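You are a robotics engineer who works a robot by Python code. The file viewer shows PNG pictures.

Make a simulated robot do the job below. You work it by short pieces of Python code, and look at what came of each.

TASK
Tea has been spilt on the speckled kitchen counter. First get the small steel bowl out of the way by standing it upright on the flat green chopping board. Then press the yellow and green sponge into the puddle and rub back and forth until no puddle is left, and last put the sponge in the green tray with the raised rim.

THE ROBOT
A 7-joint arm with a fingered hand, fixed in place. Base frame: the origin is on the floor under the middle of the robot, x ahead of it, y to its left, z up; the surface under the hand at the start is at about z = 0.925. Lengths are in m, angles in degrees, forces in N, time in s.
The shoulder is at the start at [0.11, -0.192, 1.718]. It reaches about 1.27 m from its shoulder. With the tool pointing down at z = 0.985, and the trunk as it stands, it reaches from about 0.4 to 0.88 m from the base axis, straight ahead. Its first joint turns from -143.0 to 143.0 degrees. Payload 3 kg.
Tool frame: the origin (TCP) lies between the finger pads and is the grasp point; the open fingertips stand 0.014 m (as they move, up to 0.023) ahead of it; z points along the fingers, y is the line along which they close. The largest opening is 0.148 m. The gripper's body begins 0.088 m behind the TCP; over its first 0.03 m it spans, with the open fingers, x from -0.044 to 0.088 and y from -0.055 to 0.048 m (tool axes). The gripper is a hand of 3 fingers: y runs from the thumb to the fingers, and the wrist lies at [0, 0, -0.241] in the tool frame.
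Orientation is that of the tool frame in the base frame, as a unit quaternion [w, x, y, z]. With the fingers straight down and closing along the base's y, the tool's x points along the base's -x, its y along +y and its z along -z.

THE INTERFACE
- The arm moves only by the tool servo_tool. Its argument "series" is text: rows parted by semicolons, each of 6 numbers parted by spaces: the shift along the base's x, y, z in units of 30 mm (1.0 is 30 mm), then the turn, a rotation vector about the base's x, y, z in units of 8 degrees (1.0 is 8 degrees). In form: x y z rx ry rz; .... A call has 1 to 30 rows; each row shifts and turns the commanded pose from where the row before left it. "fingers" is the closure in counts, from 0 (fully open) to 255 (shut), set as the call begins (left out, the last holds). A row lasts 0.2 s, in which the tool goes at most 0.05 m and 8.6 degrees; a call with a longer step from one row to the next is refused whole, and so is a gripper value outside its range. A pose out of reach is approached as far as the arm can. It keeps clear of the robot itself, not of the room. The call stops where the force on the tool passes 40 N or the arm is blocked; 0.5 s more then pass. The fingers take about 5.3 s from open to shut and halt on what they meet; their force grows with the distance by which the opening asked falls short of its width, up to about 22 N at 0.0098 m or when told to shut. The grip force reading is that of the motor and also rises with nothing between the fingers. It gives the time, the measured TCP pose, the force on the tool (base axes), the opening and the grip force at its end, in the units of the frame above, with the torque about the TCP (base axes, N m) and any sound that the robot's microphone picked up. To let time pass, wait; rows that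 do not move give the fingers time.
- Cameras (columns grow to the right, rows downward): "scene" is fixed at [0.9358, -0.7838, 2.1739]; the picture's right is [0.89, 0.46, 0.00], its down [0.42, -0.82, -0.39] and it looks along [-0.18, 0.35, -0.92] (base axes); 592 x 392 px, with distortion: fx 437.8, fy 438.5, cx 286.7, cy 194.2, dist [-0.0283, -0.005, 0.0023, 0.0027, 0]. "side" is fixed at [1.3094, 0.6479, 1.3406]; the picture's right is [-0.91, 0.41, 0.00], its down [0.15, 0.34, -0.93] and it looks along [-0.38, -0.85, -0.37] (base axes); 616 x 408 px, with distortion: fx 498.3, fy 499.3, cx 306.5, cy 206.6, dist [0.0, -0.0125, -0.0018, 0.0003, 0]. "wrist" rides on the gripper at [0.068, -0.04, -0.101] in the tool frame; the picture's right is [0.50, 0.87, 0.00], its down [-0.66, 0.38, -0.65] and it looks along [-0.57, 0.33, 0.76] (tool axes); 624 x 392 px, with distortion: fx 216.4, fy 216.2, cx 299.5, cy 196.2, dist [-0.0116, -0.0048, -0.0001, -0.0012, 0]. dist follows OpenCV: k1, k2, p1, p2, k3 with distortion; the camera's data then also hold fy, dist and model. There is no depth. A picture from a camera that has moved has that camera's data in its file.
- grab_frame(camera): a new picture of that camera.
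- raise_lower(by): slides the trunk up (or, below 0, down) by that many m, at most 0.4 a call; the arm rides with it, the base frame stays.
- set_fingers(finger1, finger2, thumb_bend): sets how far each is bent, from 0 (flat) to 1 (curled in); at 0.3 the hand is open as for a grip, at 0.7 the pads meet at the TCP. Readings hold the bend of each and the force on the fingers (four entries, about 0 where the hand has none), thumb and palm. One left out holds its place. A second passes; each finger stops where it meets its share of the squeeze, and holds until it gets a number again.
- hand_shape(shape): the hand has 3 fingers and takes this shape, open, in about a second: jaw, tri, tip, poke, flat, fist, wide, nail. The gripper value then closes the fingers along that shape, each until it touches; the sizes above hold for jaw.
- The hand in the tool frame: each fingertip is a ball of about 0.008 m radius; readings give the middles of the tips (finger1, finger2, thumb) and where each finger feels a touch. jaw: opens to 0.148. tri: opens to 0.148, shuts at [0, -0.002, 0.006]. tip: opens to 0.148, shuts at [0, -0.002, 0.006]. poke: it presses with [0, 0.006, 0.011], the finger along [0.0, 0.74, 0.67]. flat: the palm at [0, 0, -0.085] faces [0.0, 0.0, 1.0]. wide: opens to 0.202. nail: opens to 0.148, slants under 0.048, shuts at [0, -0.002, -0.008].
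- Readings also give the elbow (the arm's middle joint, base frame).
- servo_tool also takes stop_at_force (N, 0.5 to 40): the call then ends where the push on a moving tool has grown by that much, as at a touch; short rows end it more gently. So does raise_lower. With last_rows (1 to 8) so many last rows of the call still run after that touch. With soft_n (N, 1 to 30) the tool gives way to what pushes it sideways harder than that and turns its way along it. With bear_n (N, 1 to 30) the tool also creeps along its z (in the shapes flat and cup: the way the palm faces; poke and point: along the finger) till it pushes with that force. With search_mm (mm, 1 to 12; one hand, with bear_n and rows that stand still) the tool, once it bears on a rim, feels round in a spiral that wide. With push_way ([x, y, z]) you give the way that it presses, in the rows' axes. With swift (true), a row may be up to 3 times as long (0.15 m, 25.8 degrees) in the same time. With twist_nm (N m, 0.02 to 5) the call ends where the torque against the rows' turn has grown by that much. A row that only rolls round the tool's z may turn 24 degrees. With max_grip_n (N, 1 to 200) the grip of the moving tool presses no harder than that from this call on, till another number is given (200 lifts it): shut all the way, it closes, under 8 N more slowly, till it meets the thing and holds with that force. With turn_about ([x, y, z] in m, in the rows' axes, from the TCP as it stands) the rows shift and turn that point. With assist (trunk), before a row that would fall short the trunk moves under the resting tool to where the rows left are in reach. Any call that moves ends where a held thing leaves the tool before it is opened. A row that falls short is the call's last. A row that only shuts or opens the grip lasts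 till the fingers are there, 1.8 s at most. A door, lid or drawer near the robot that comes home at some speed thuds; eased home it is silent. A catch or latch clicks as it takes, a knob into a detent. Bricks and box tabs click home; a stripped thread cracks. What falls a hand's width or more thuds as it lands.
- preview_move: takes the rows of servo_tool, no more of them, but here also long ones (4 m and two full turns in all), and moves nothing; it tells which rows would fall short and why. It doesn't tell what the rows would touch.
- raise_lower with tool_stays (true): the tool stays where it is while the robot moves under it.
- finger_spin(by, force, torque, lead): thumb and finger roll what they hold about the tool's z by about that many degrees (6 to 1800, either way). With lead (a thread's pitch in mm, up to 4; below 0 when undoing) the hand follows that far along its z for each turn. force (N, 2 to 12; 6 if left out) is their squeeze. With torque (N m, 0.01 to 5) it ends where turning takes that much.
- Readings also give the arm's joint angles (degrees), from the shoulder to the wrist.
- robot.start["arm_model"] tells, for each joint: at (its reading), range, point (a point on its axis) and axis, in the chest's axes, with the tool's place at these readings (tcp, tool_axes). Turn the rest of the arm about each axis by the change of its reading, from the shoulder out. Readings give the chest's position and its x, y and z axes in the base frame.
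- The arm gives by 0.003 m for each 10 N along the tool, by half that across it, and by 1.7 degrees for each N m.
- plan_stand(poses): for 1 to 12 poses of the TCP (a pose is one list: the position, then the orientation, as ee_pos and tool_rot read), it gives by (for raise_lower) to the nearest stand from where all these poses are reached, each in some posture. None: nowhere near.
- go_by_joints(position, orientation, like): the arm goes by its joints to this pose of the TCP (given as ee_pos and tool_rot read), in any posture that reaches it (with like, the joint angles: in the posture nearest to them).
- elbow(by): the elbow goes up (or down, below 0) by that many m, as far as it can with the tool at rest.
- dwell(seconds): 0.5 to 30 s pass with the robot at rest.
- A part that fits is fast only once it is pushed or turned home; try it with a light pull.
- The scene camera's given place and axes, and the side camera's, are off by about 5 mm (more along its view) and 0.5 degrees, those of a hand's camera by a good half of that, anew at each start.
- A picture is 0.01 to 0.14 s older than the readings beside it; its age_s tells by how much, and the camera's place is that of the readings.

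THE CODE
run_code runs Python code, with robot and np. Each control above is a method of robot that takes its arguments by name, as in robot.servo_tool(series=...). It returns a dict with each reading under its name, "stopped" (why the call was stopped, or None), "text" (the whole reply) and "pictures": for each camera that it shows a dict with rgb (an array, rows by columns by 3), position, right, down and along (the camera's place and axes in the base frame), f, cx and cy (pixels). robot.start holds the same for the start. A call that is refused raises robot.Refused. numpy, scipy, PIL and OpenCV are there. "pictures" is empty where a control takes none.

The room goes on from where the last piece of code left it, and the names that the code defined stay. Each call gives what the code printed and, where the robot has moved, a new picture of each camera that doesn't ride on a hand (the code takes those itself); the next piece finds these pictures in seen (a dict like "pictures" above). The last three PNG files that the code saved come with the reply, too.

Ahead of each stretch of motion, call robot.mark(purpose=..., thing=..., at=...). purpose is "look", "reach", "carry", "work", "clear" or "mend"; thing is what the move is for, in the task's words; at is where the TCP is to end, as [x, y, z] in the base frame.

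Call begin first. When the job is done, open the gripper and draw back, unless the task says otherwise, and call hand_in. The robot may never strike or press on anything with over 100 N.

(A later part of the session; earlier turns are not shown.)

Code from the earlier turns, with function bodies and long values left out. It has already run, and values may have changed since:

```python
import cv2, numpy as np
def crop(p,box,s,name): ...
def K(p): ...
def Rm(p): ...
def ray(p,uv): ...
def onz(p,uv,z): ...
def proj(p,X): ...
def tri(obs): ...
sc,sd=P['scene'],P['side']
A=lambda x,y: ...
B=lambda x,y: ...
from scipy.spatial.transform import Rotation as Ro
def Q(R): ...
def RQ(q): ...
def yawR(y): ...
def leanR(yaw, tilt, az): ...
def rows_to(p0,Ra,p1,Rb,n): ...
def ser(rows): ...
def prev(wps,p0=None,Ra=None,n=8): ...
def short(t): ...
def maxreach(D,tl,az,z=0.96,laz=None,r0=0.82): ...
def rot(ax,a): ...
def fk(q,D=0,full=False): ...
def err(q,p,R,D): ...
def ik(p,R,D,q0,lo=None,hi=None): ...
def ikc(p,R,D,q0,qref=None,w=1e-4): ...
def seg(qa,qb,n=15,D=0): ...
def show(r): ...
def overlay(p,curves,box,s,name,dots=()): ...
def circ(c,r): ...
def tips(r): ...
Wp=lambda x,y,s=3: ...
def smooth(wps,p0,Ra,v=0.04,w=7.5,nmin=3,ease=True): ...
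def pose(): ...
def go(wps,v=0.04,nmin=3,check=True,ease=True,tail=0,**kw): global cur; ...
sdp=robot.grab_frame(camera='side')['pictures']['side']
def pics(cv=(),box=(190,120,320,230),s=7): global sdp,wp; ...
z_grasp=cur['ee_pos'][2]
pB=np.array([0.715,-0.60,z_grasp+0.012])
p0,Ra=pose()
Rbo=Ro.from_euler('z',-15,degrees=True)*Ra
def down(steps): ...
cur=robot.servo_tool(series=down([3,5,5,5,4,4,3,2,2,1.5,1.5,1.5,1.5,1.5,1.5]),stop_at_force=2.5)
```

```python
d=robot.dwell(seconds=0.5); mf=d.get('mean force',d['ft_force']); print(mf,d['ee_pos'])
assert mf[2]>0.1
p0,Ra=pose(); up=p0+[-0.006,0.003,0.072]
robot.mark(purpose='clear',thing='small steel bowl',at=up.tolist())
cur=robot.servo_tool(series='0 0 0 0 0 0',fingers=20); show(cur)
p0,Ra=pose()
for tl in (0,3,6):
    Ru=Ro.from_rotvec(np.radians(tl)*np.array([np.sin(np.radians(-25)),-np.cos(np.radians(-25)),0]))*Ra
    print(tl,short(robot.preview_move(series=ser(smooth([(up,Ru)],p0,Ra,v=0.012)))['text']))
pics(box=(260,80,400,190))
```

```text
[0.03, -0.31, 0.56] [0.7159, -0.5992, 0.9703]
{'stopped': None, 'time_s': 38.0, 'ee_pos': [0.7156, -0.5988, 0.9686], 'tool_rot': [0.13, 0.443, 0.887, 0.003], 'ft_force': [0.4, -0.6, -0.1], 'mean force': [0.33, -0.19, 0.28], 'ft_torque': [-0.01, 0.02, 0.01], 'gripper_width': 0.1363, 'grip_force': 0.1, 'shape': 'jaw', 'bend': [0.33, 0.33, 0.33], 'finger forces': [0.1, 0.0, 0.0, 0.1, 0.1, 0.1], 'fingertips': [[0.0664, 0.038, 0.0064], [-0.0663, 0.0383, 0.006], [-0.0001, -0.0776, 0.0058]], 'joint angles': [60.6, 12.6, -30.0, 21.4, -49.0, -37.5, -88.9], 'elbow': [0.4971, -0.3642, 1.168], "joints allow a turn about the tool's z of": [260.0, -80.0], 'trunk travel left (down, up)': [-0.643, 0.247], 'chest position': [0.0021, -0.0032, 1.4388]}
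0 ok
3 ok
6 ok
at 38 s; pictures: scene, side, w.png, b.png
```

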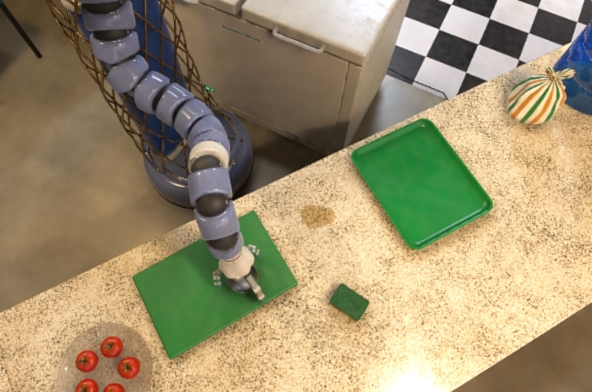

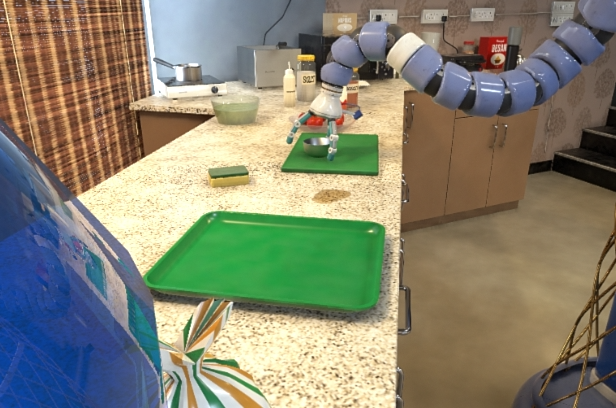

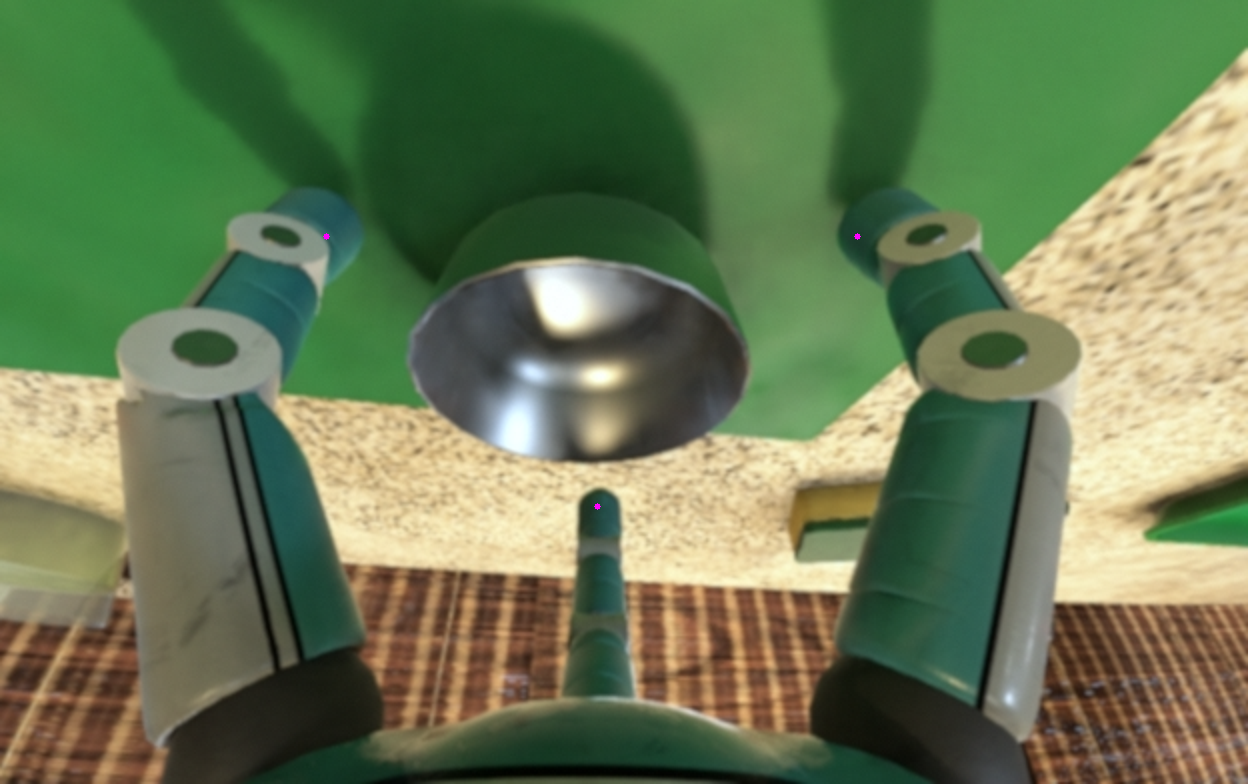

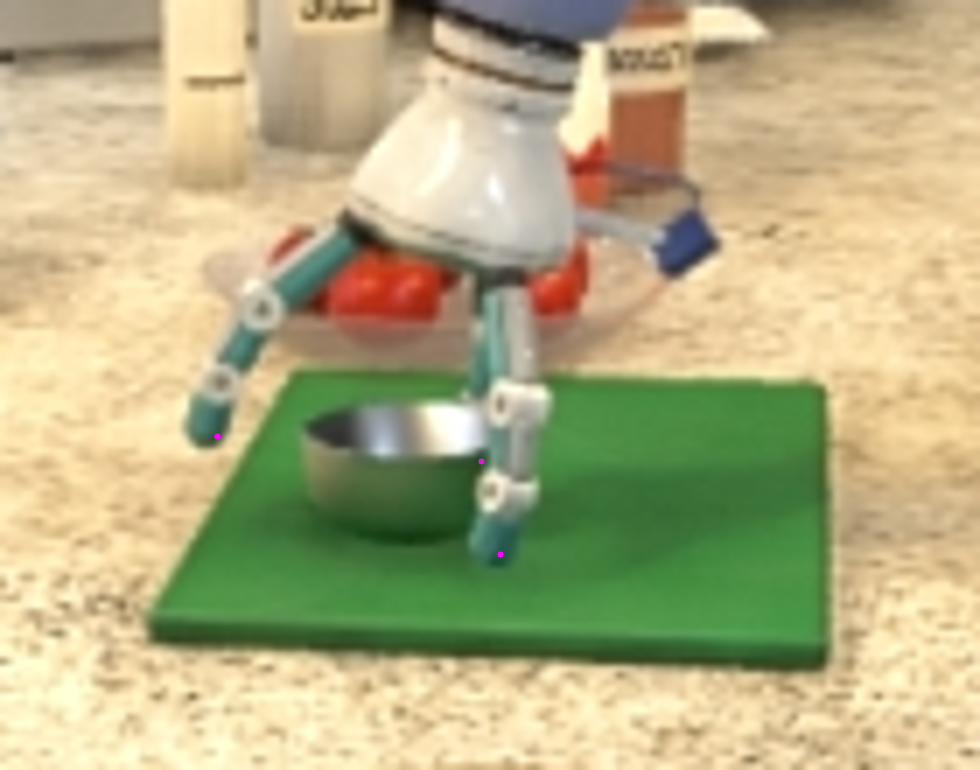

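```python
Ru=Ro.from_rotvec(np.radians(3)*np.array([np.sin(np.radians(-25)),-np.cos(np.radians(-25)),0]))*Ra
go([(up+[0,0,0.003],Ru)],v=0.012)
syaw=-7.6; Rs=leanR(syaw,19.5,syaw); scn=np.array([0.994,-0.522,0.925+0.0205])
ps_=scn+Rs.apply([0,0.034,-0.006]); print(ps_)
robot.mark(purpose='reach',thing='yellow and green sponge',at=ps_.tolist())
p0,Ra=pose()
Rmid=Ro.from_rotvec(0.55*(Rs*Ra.inv()).as_rotvec())*Ra
go([((0.87,-0.535,1.055),Rmid),(ps_+[0,0,0.058],Rs)],v=0.024,max_grip_n=18)
cur=robot.set_fingers(finger1=0.595,finger2=0.595,thumb_bend=0.27); show(cur); print(tips(cur))
def rect(c,yaw,a,b,z): return np.array([np.r_[np.array(c[:2])+rot('z',np.radians(yaw))[:2,:2]@[i*a/2,j*b/2],z] for i,j in [(-1,1),(1,1),(1,-1),(-1,-1)]])
pics([rect(scn,syaw,0.093,0.064,0.956),rect(scn,syaw,0.093,0.064,0.925)],box=(180,90,320,200))
```

```text
9 rows
{'stopped': None, 'time_s': 40.3, 'ee_pos': [0.7105, -0.5972, 1.0461], 'tool_rot': [0.153, 0.442, 0.884, 0.005], 'ft_force': [-0.7, 0.4, -0.6], 'ft_torque': [-0.01, -0.02, 0.0], 'gripper_width': 0.1363, 'grip_force': 0.1, 'shape': 'jaw', 'bend': [0.33, 0.33, 0.33], 'finger forces': [0.0, 0.0, 0.0, 0.0, 0.0, 0.1], 'fingertips': [[0.0664, 0.038, 0.0064], [-0.0663, 0.0383, 0.006], [-0.0001, -0.0776, 0.0058]], 'joint angles': [58.8, 13.9, -32.4, 23.4, -55.4, -39.4, -92.9], 'elbow': [0.5052, -0.3509, 1.2165], "joints allow a turn about the tool's z of": [260.0, -80.0], 'trunk travel left (down, up)': [-0.643, 0.247], 'chest position': [0.0021, -0.0032, 1.4387]}
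[ 0.9965 -0.488   0.9512]
19 rows
{'stopped': None, 'time_s': 44.8, 'ee_pos': [0.9963, -0.4862, 1.0096], 'tool_rot': [0.172, 0.064, 0.983, -0.009], 'ft_force': [0.0, 0.3, -0.1], 'ft_torque': [0.03, -0.01, 0.03], 'gripper_width': 0.1363, 'grip_force': 0.1, 'shape': 'jaw', 'bend': [0.33, 0.33, 0.33], 'finger forces': [0.0, 0.0, 0.0, 0.1, 0.0, 0.0], 'fingertips': [[0.0664, 0.038, 0.0064], [-0.0663, 0.0383, 0.006], [-0.0001, -0.0776, 0.0058]], 'joint angles': [35.0, 29.7, -10.4, 0.4, 2.2, -23.6, -97.1], 'elbow': [0.6397, -0.4123, 1.3243], "joints allow a turn about the tool's z of": [280.0, -70.0], 'trunk travel left (down, up)': [-0.643, 0.247], 'chest position': [0.0041, -0.0034, 1.4415]}
{'stopped': None, 'time_s': 46.2, 'ee_pos': [0.996, -0.4866, 1.0102], 'tool_rot': [0.172, 0.065, 0.983, -0.009], 'ft_force': [-0.1, -0.2, 0.3], 'mean force': [-0.02, -0.06, 0.0], 'ft_torque': [0.02, 0.02, 0.0], 'gripper_width': 0.0921, 'grip_force': 0.2, 'shape': 'fingers', 'bend': [0.58, 0.57, 0.3], 'finger forces': [0.0, 0.1, 0.0, 0.0, 0.0, 0.0], 'fingertips': [[0.0261, 0.0153, 0.0077], [-0.0258, 0.0152, 0.0082], [-0.0004, -0.0889, 0.0036]], 'joint angles': [35.0, 29.7, -10.4, 0.4, 2.2, -23.6, -97.1], 'elbow': [0.6453, -0.4123, 1.3274], 'trunk travel left (down, up)': [-0.643, 0.247], 'chest position': [0.004, -0.0036, 1.4415]}
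[[ 0.9763 -0.4685  0.9942]
 [ 1.0248 -0.4751  1.0113]
 [ 0.986  -0.5749  1.0065]]
at 46 s; pictures: scene, side, w.png, b.png
```

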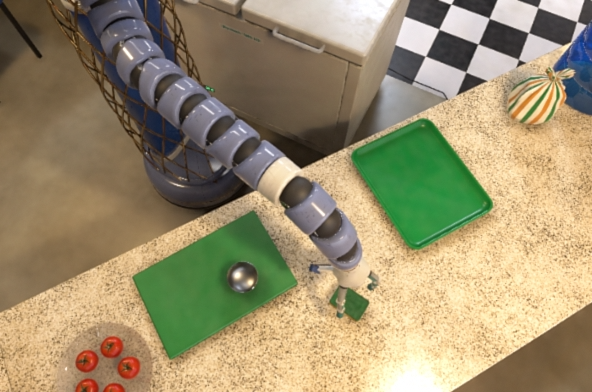

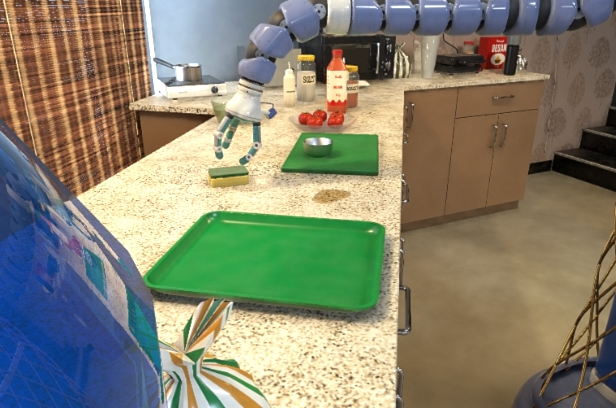

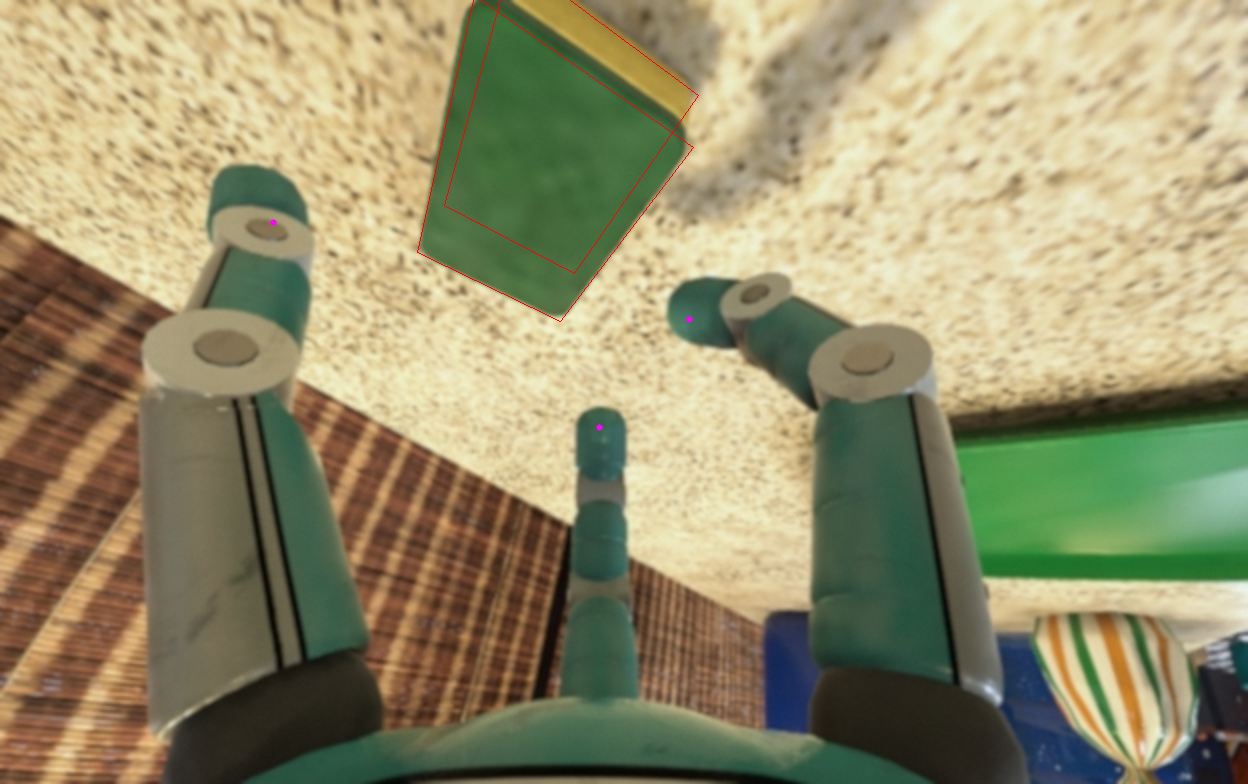

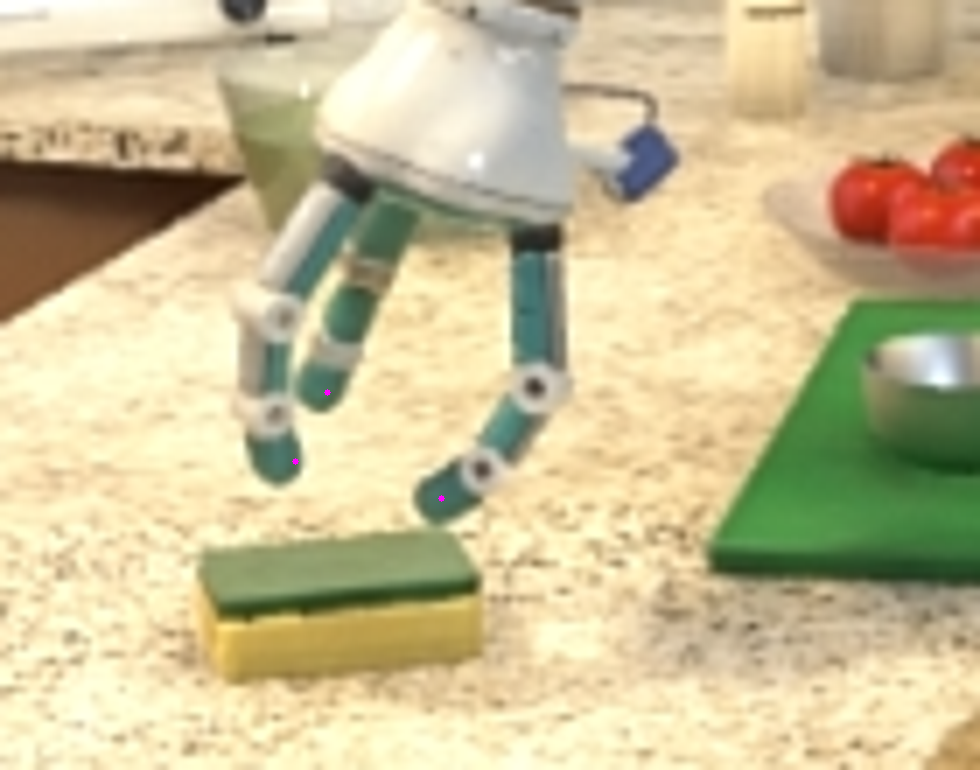

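```python
cur=robot.raise_lower(by=-0.056,stop_at_force=4); show(cur); print(tips(cur))
pics([rect(scn,syaw,0.093,0.064,0.956)],box=(180,110,300,210),s=8)
```

```text
{'stopped': None, 'time_s': 50.2, 'ee_pos': [0.996, -0.4864, 0.955], 'tool_rot': [0.172, 0.065, 0.983, -0.01], 'ft_force': [0.6, 0.0, 2.1], 'ft_torque': [-0.06, 0.03, 0.0], 'gripper_width': 0.0928, 'grip_force': 0.1, 'shape': 'fingers', 'bend': [0.59, 0.59, 0.3], 'finger forces': [0.0, 0.0, 0.1, 0.0, 0.0, 0.1], 'fingertips': [[0.0247, 0.0138, 0.0063], [-0.025, 0.0137, 0.0058], [-0.0002, -0.091, 0.0027]], 'joint angles': [35.1, 29.7, -10.5, 0.4, 2.2, -23.6, -97.0], 'elbow': [0.6442, -0.4094, 1.2712], 'trunk travel left (down, up)': [-0.587, 0.303], 'chest position': [0.0025, -0.0024, 1.3846]}
[[ 0.9769 -0.4699  0.9407]
 [ 1.0231 -0.4762  0.9581]
 [ 0.9852 -0.5768  0.9523]]
at 50 s; pictures: scene, side, w.png, b.png
```

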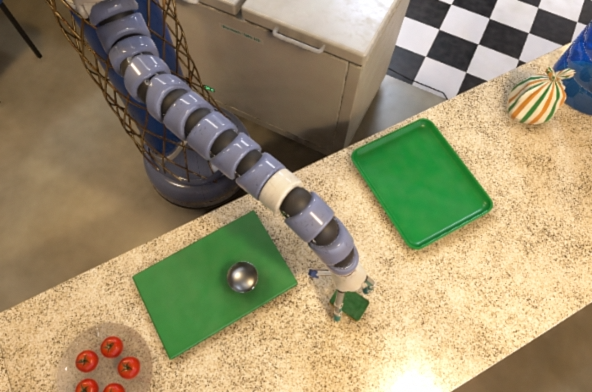

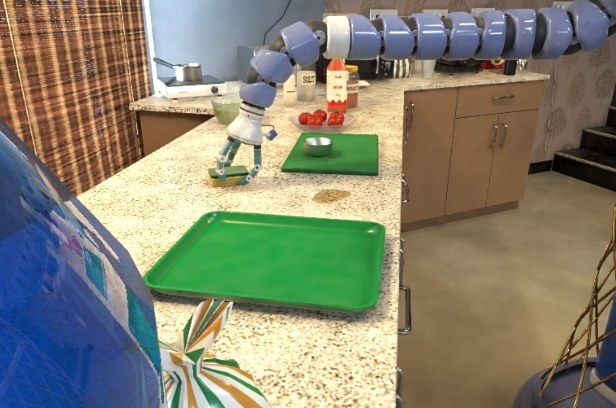

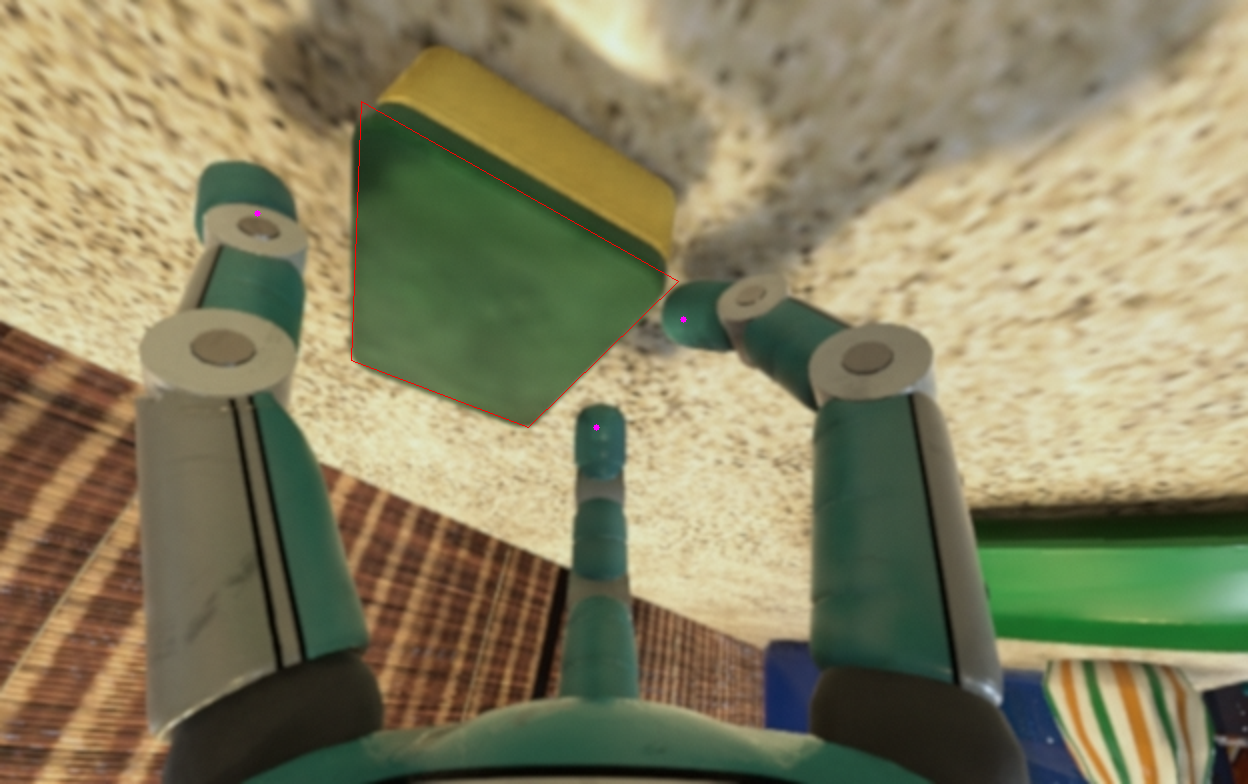

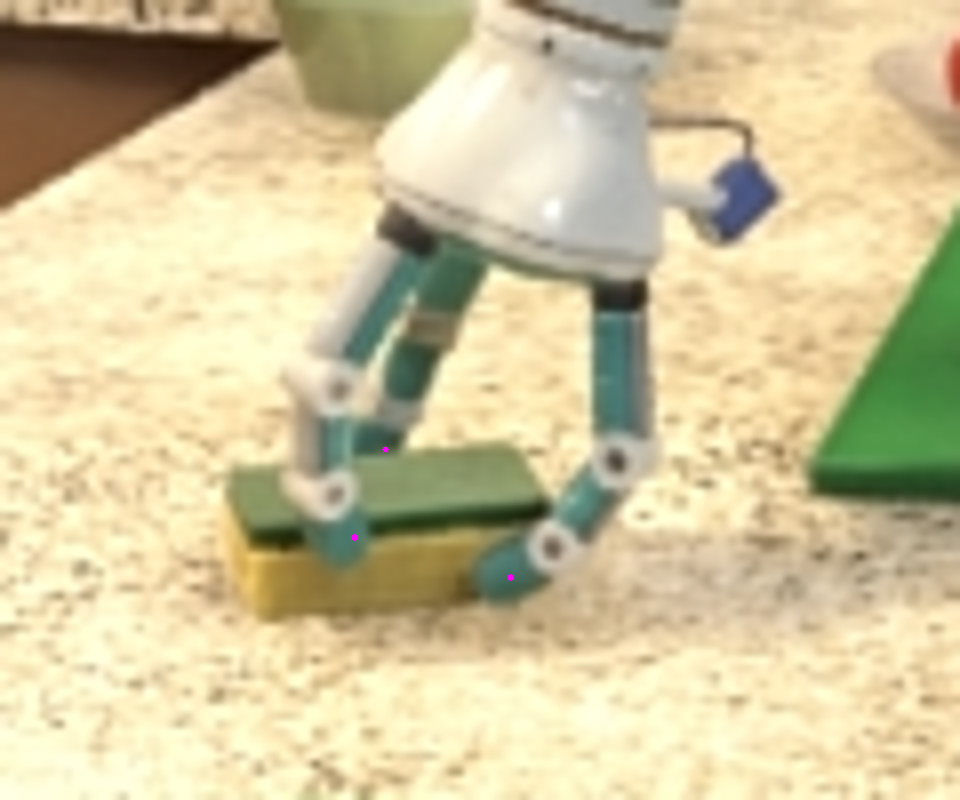

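```python
p0,Ra=pose()
go([(p0+[-0.002,-0.001,-0.005],Ra)],nmin=2,ease=False)
cur=robot.set_fingers(finger1=0.65,finger2=0.65,thumb_bend=0.5); show(cur); print(tips(cur))
pics([rect(scn,syaw,0.093,0.064,0.956)],box=(180,110,300,210),s=8)
```

```text
2 rows
{'stopped': None, 'time_s': 51.3, 'ee_pos': [0.9937, -0.487, 0.9484], 'tool_rot': [0.172, 0.065, 0.983, -0.009], 'ft_force': [0.0, -0.2, -0.7], 'ft_torque': [0.0, 0.02, 0.03], 'gripper_width': 0.0928, 'grip_force': 0.0, 'shape': 'fingers', 'bend': [0.59, 0.59, 0.3], 'finger forces': [0.0, 0.0, 0.0, 0.0, 0.1, 0.0], 'fingertips': [[0.0247, 0.0138, 0.0063], [-0.025, 0.0137, 0.0058], [-0.0002, -0.091, 0.0027]], 'joint angles': [36.1, 29.5, -11.1, 0.4, 1.9, -23.5, -96.8], 'elbow': [0.6401, -0.414, 1.2681], "joints allow a turn about the tool's z of": [280.0, -70.0], 'trunk travel left (down, up)': [-0.587, 0.303], 'chest position': [0.0025, -0.0024, 1.3846]}
{'stopped': None, 'time_s': 52.7, 'ee_pos': [0.994, -0.4867, 0.9483], 'tool_rot': [0.172, 0.065, 0.983, -0.01], 'ft_force': [-0.5, -0.1, 0.4], 'mean force': [0.09, -0.05, -0.09], 'ft_torque': [0.01, 0.03, -0.02], 'gripper_width': 0.0563, 'grip_force': 0.0, 'shape': 'fingers', 'bend': [0.64, 0.64, 0.48], 'finger forces': [0.0, 0.0, 0.0, 0.0, 0.0, 0.0], 'fingertips': [[0.0166, 0.011, 0.0054], [-0.0156, 0.0102, 0.006], [-0.0002, -0.0583, 0.0085]], 'joint angles': [36.0, 29.5, -11.0, 0.4, 1.9, -23.5, -96.9], 'elbow': [0.6427, -0.4117, 1.2655], 'trunk travel left (down, up)': [-0.587, 0.303], 'chest position': [0.0025, -0.0024, 1.3846]}
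[[ 0.9818 -0.474   0.9376]
 [ 1.0119 -0.4788  0.948 ]
 [ 0.9894 -0.5449  0.9402]]
at 53 s; pictures: scene, side, w.png, b.png
```

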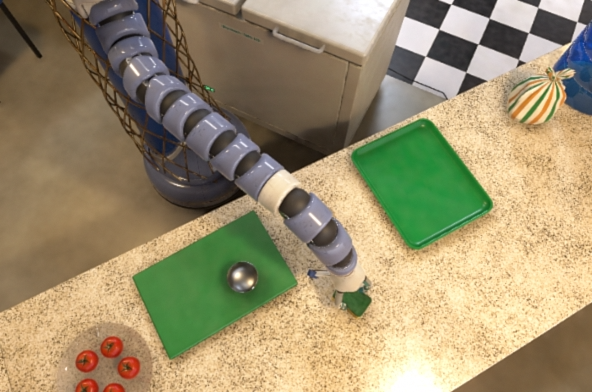

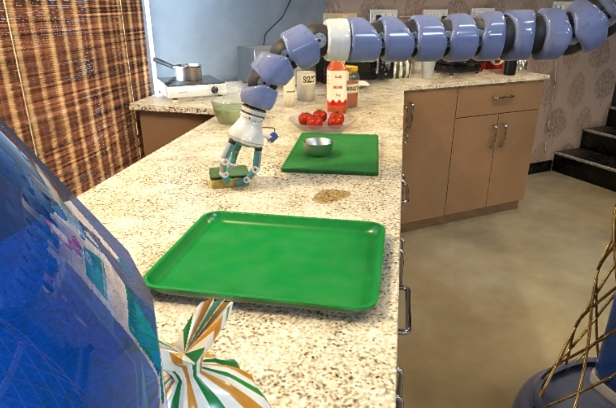

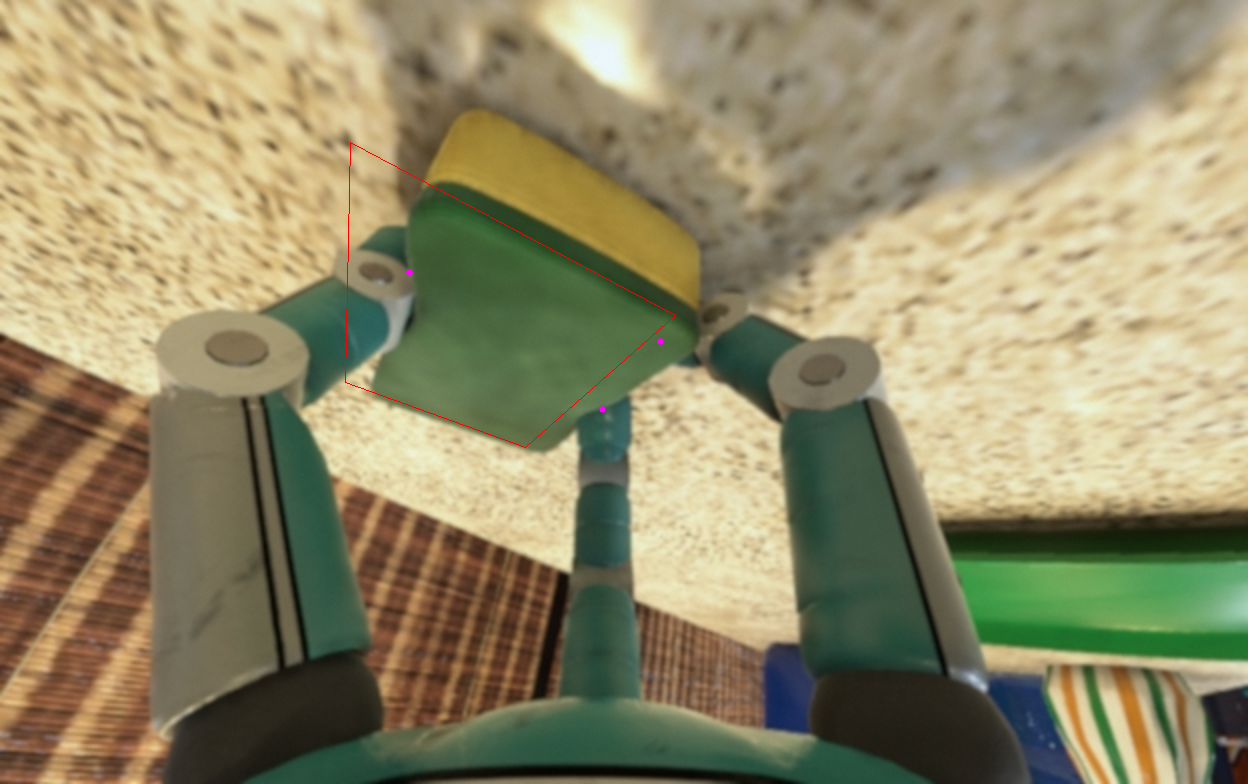

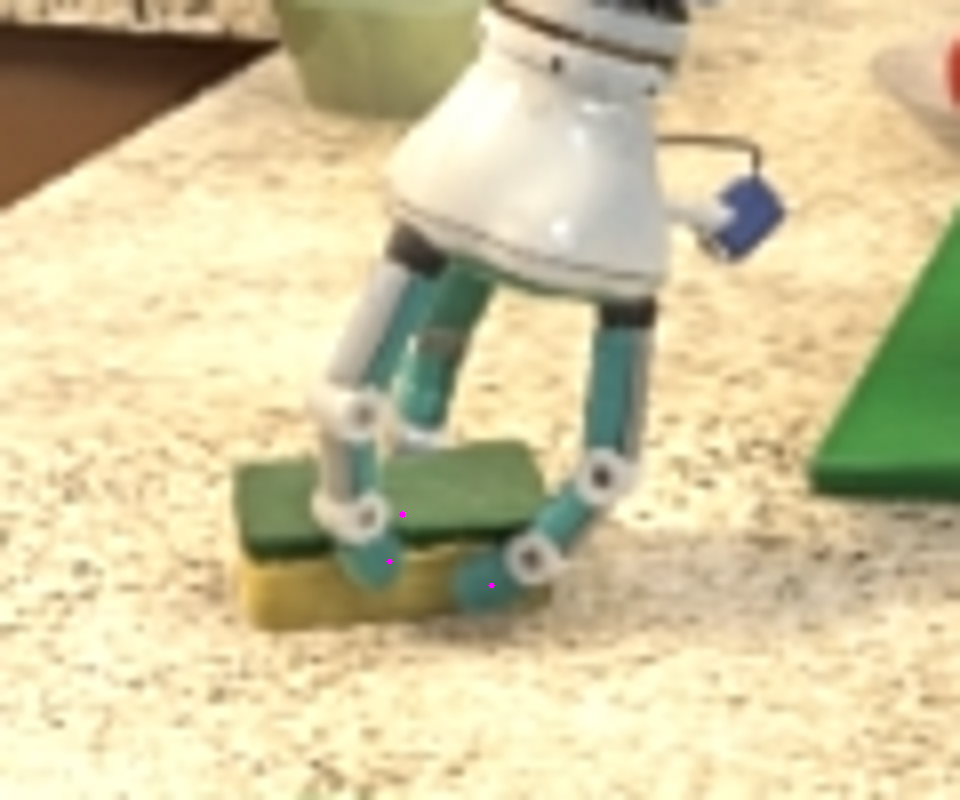

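```python
cur=robot.dwell(seconds=0.5); show(cur); print(tips(cur))
pics([],box=(190,140,280,200),s=12)
scp=robot.grab_frame(camera='scene')['pictures']['scene']; overlay(scp,[],(300,250,400,330),10,'a.png',tips(cur))
```

```text
{'stopped': None, 'time_s': 53.7, 'ee_pos': [0.9939, -0.4867, 0.9483], 'tool_rot': [0.173, 0.065, 0.983, -0.009], 'ft_force': [0.4, -0.3, 0.4], 'mean force': [0.04, -0.15, -0.12], 'ft_torque': [0.01, 0.01, -0.01], 'gripper_width': 0.0487, 'grip_force': 0.0, 'shape': 'fingers', 'bend': [0.63, 0.63, 0.47], 'finger forces': [0.0, 0.0, 0.0, 0.0, 0.0, 0.1], 'fingertips': [[0.0155, 0.0116, 0.0071], [-0.0153, 0.0113, 0.007], [0.0004, -0.0501, 0.0058]], 'joint angles': [36.0, 29.5, -11.0, 0.4, 1.9, -23.5, -96.8], 'elbow': [0.6427, -0.4117, 1.2655], 'trunk travel left (down, up)': [-0.587, 0.303], 'chest position': [0.0025, -0.0024, 1.3846]}
[[ 0.9834 -0.4736  0.9364]
 [ 1.012  -0.4777  0.947 ]
 [ 0.9889 -0.5366  0.9425]]
at 54 s; pictures: scene, side, w.png, b.png, a.png
```

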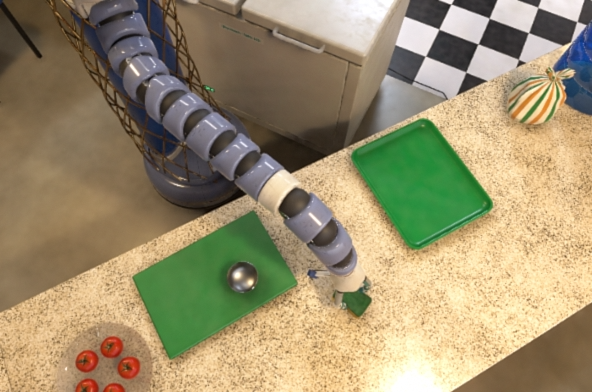

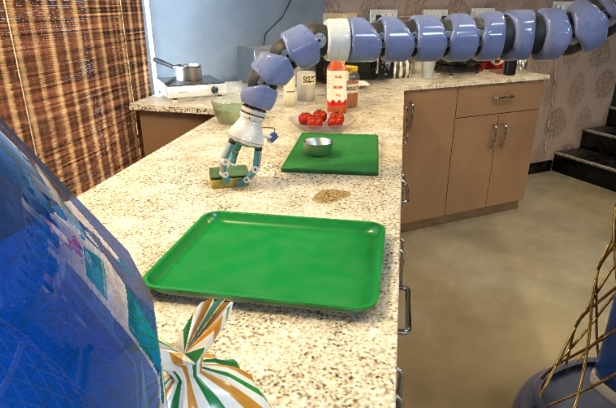

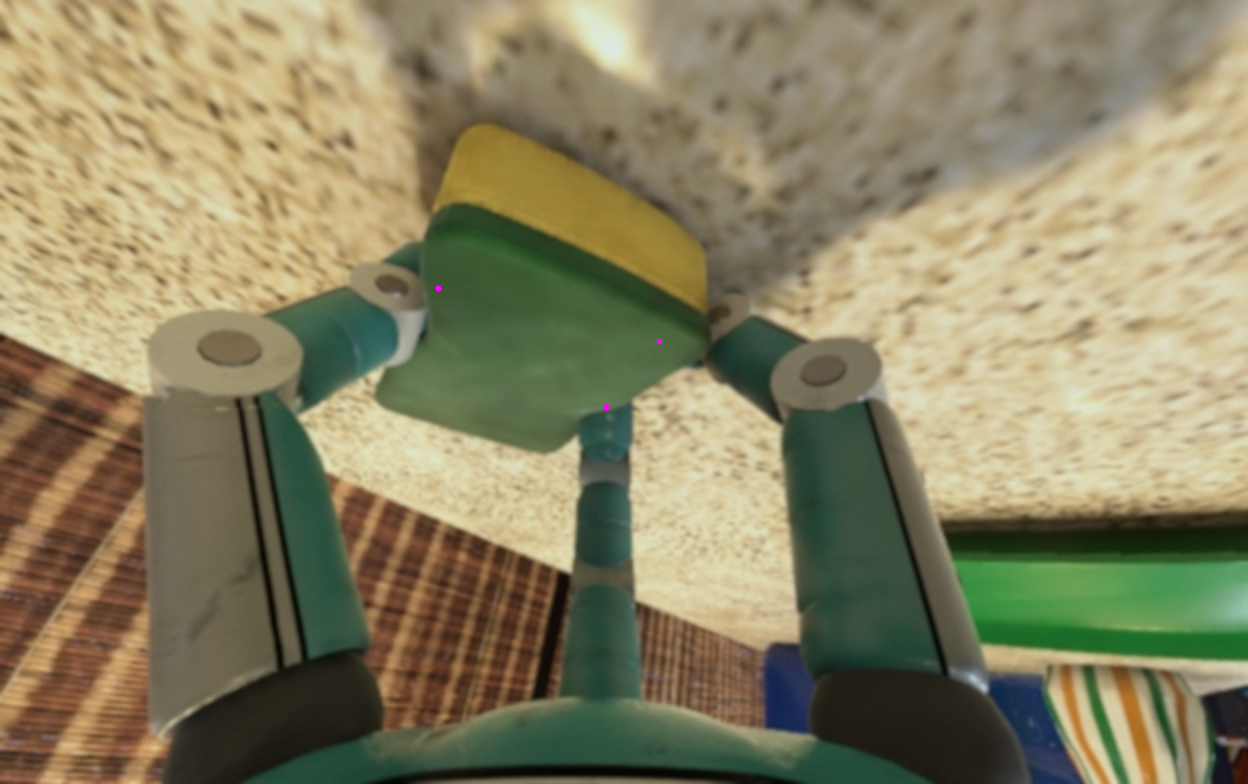

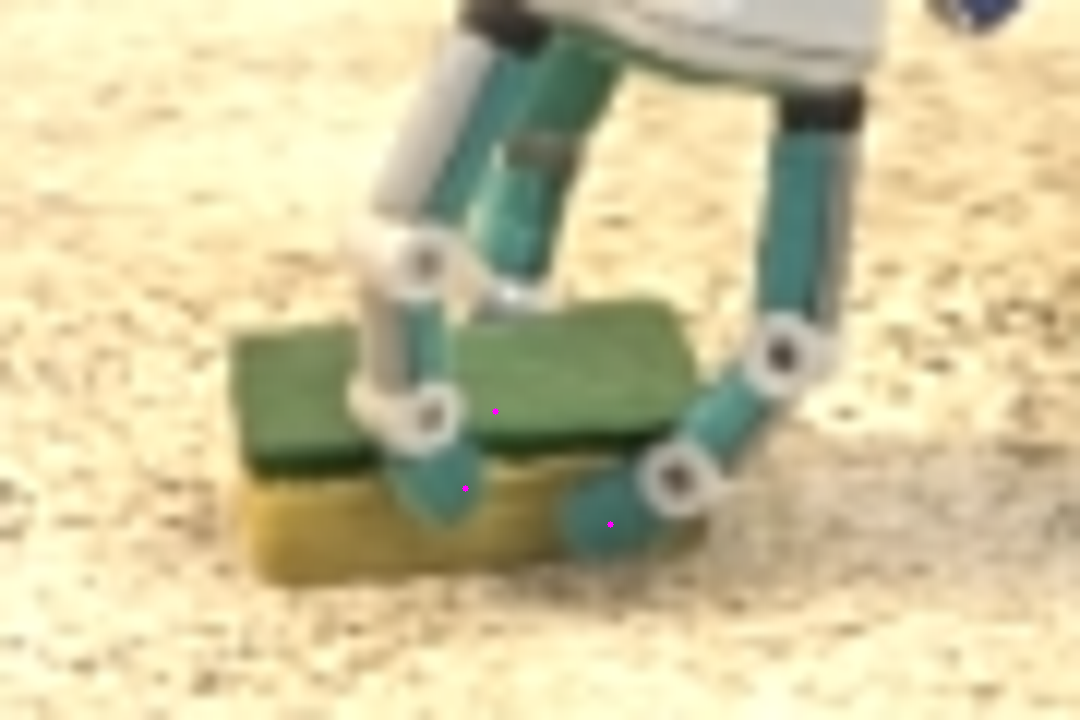

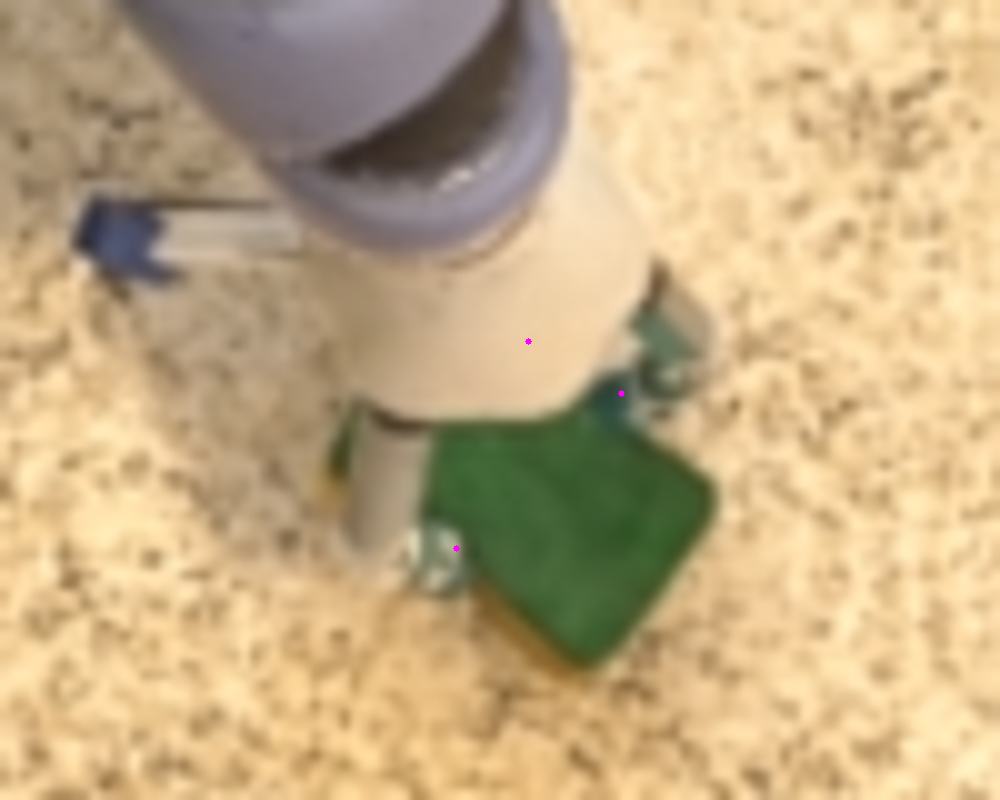

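```python
wp_g=wp; cur_g=cur
robot.mark(purpose='carry',thing='yellow and green sponge',at=[0.81,-0.315,0.95])
cur=robot.raise_lower(by=0.06); show(cur); print(tips(cur))
pics([],box=(185,110,275,180),s=12)
scp=robot.grab_frame(camera='scene')['pictures']['scene']; overlay(scp,[],(305,245,405,325),10,'a.png',tips(cur))
```

```text
{'stopped': None, 'time_s': 55.0, 'ee_pos': [0.994, -0.4877, 1.0068], 'tool_rot': [0.172, 0.065, 0.983, -0.009], 'ft_force': [0.6, 0.2, -0.3], 'ft_torque': [0.03, 0.03, -0.03], 'gripper_width': 0.049, 'grip_force': 0.0, 'shape': 'fingers', 'bend': [0.63, 0.63, 0.47], 'finger forces': [0.1, 0.1, 0.0, 0.0, 0.0, 0.0], 'fingertips': [[0.0155, 0.0116, 0.0071], [-0.0153, 0.0113, 0.007], [0.0004, -0.0501, 0.0058]], 'joint angles': [36.4, 29.7, -11.3, 0.2, 2.1, -23.4, -96.8], 'elbow': [0.6422, -0.4109, 1.3285], 'trunk travel left (down, up)': [-0.647, 0.243], 'chest position': [0.0031, -0.0031, 1.4417]}
[[ 0.9835 -0.4746  0.9949]
 [ 1.0121 -0.4787  1.0055]
 [ 0.989  -0.5376  1.001 ]]
at 55 s; pictures: scene, side, w.png, b.png, a.png
```

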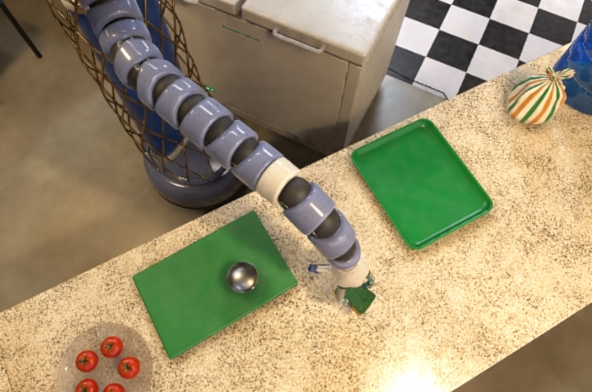

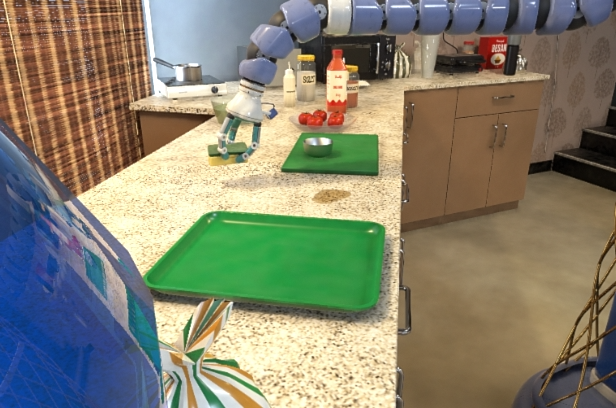

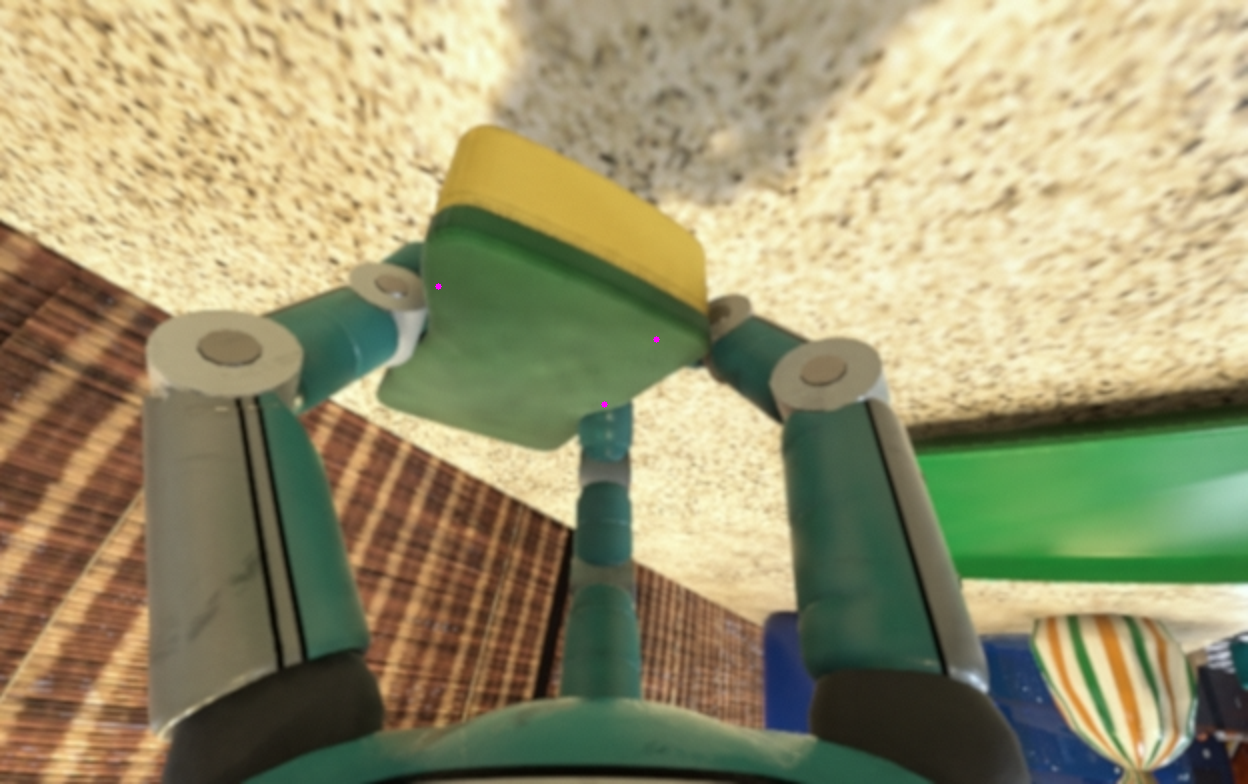

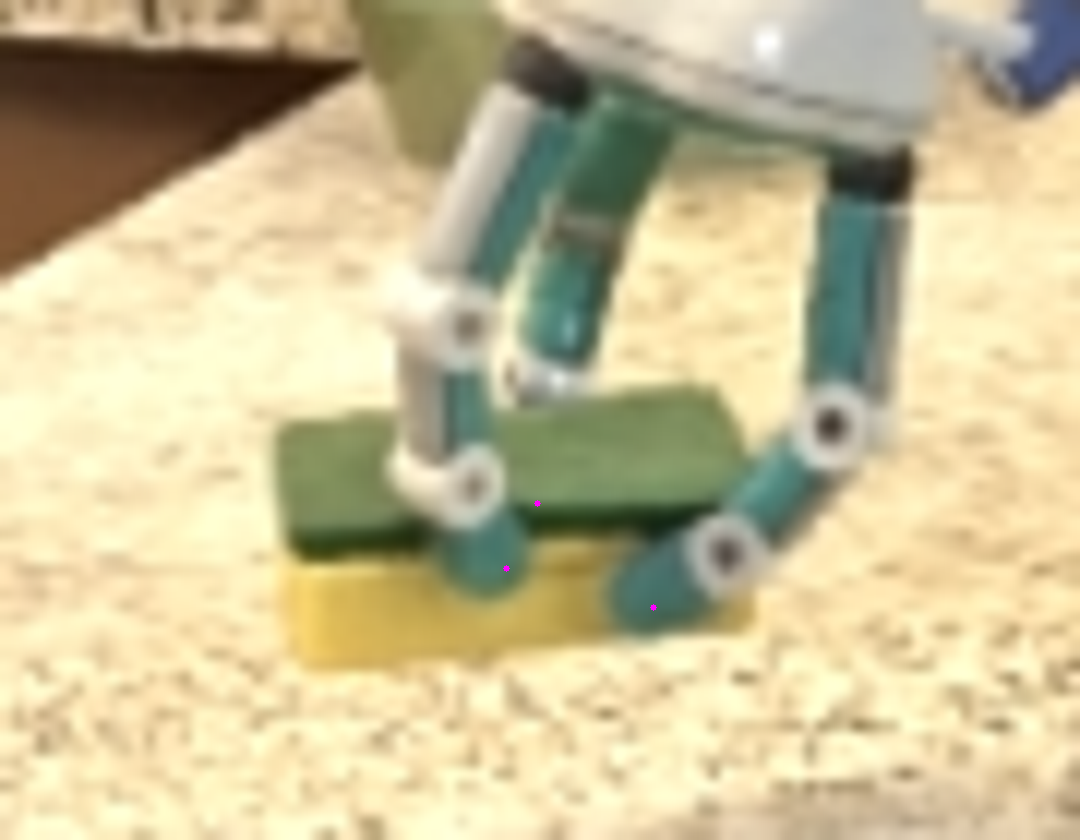

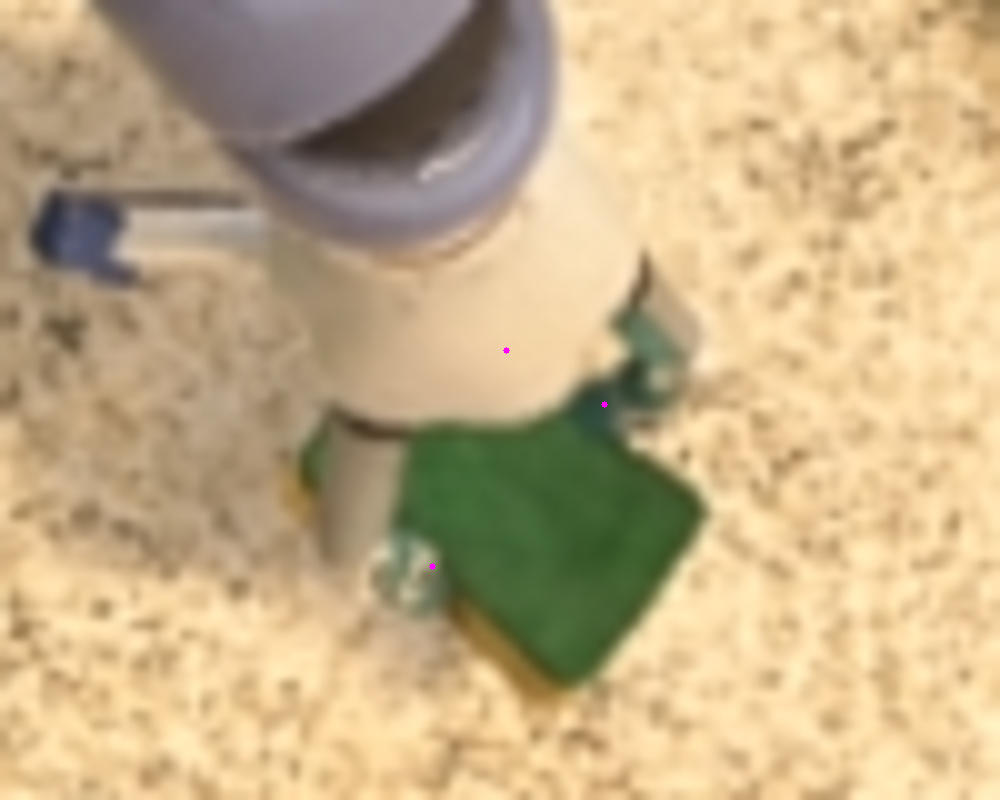

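```python
def fix(p):
    q=dict(p); q['position']=np.array(p['position'])+[-0.002,0.0055,0.001]; return q
S_=lambda x,y:(185+(x+.5)/12-.5,110+(y+.5)/12-.5); C_=lambda x,y:(305+(x+.5)/10-.5,245+(y+.5)/10-.5)
fs,fc=fix(sdp),fix(scp)
obs={'top near thumb':[(wp,Wp(428,212,2)),(fs,S_(712,384)),(fc,C_(297,470))],
'top far thumb':[(wp,Wp(372,400,2)),(fs,S_(274,428)),(fc,C_(568,695))],
'top far fing':[(wp,Wp(552,453,2)),(fs,S_(292,538)),(fc,C_(713,508))],
'top near fing':[(wp,Wp(716,340,2)),(fs,S_(765,497))],
'bot near thumb':[(wp,Wp(470,113,2)),(fc,C_(280,495))],
'bot near fing':[(wp,Wp(705,240,2)),(fs,S_(755,625))]}
for k,o in obs.items(): print(k,tri(o))
# puddle mask
def pmask(p,box=(285,190,350,245)):
    im=cv2.GaussianBlur(p['rgb'].astype(np.float32),(0,0),0.8)
    ratio=im[...,2]/(im[...,0]+1); return ratio[box[1]:box[3],box[0]:box[2]]
ra=pmask(sc); print(np.percentile(ra,[1,5,10,20,50,90]))
vs,us=np.where(ra<0.58); PU=np.array([onz(fix(sc),(u+285.,v+190.),0.925) for u,v in zip(us,vs)])[:,:2]
print(len(PU),PU.mean(0))
for a in (-8,0,10,20,30,40):
    L=(PU-PU.mean(0))@rot('z',np.radians(a))[:2,:2]; print(a,L.min(0),L.max(0))
```

```text
top near thumb (array([ 0.9455, -0.5323,  1.0229]), [0.0019, 0.0022, 0.0022])
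top far thumb (array([ 1.0339, -0.5502,  1.0193]), [0.0004, 0.0031, 0.0032])
top far fing (array([ 1.0476, -0.4864,  1.0133]), [0.0008, 0.0019, 0.0017])
top near fing (array([ 0.9554, -0.4724,  1.0146]), [0.0007, 0.0007])
bot near thumb (array([ 0.9427, -0.5341,  0.9967]), [0.0017, 0.0017])
bot near fing (array([ 0.9554, -0.4781,  0.9856]), [0.0023, 0.0023])
[0.423  0.4495 0.4739 0.5989 0.6424 0.6676]
636 [ 0.8012 -0.3274]
-8 [-0.0498 -0.106 ] [0.0913 0.0454]
0 [-0.0515 -0.1047] [0.0929 0.0423]
10 [-0.0523 -0.1002] [0.0923 0.0372]
20 [-0.0515 -0.0927] [0.0889 0.0361]
30 [-0.0666 -0.0826] [0.0828 0.0397]
40 [-0.0799 -0.0702] [0.0742 0.0422]
at 55 s; pictures: none, as the robot has not moved
```

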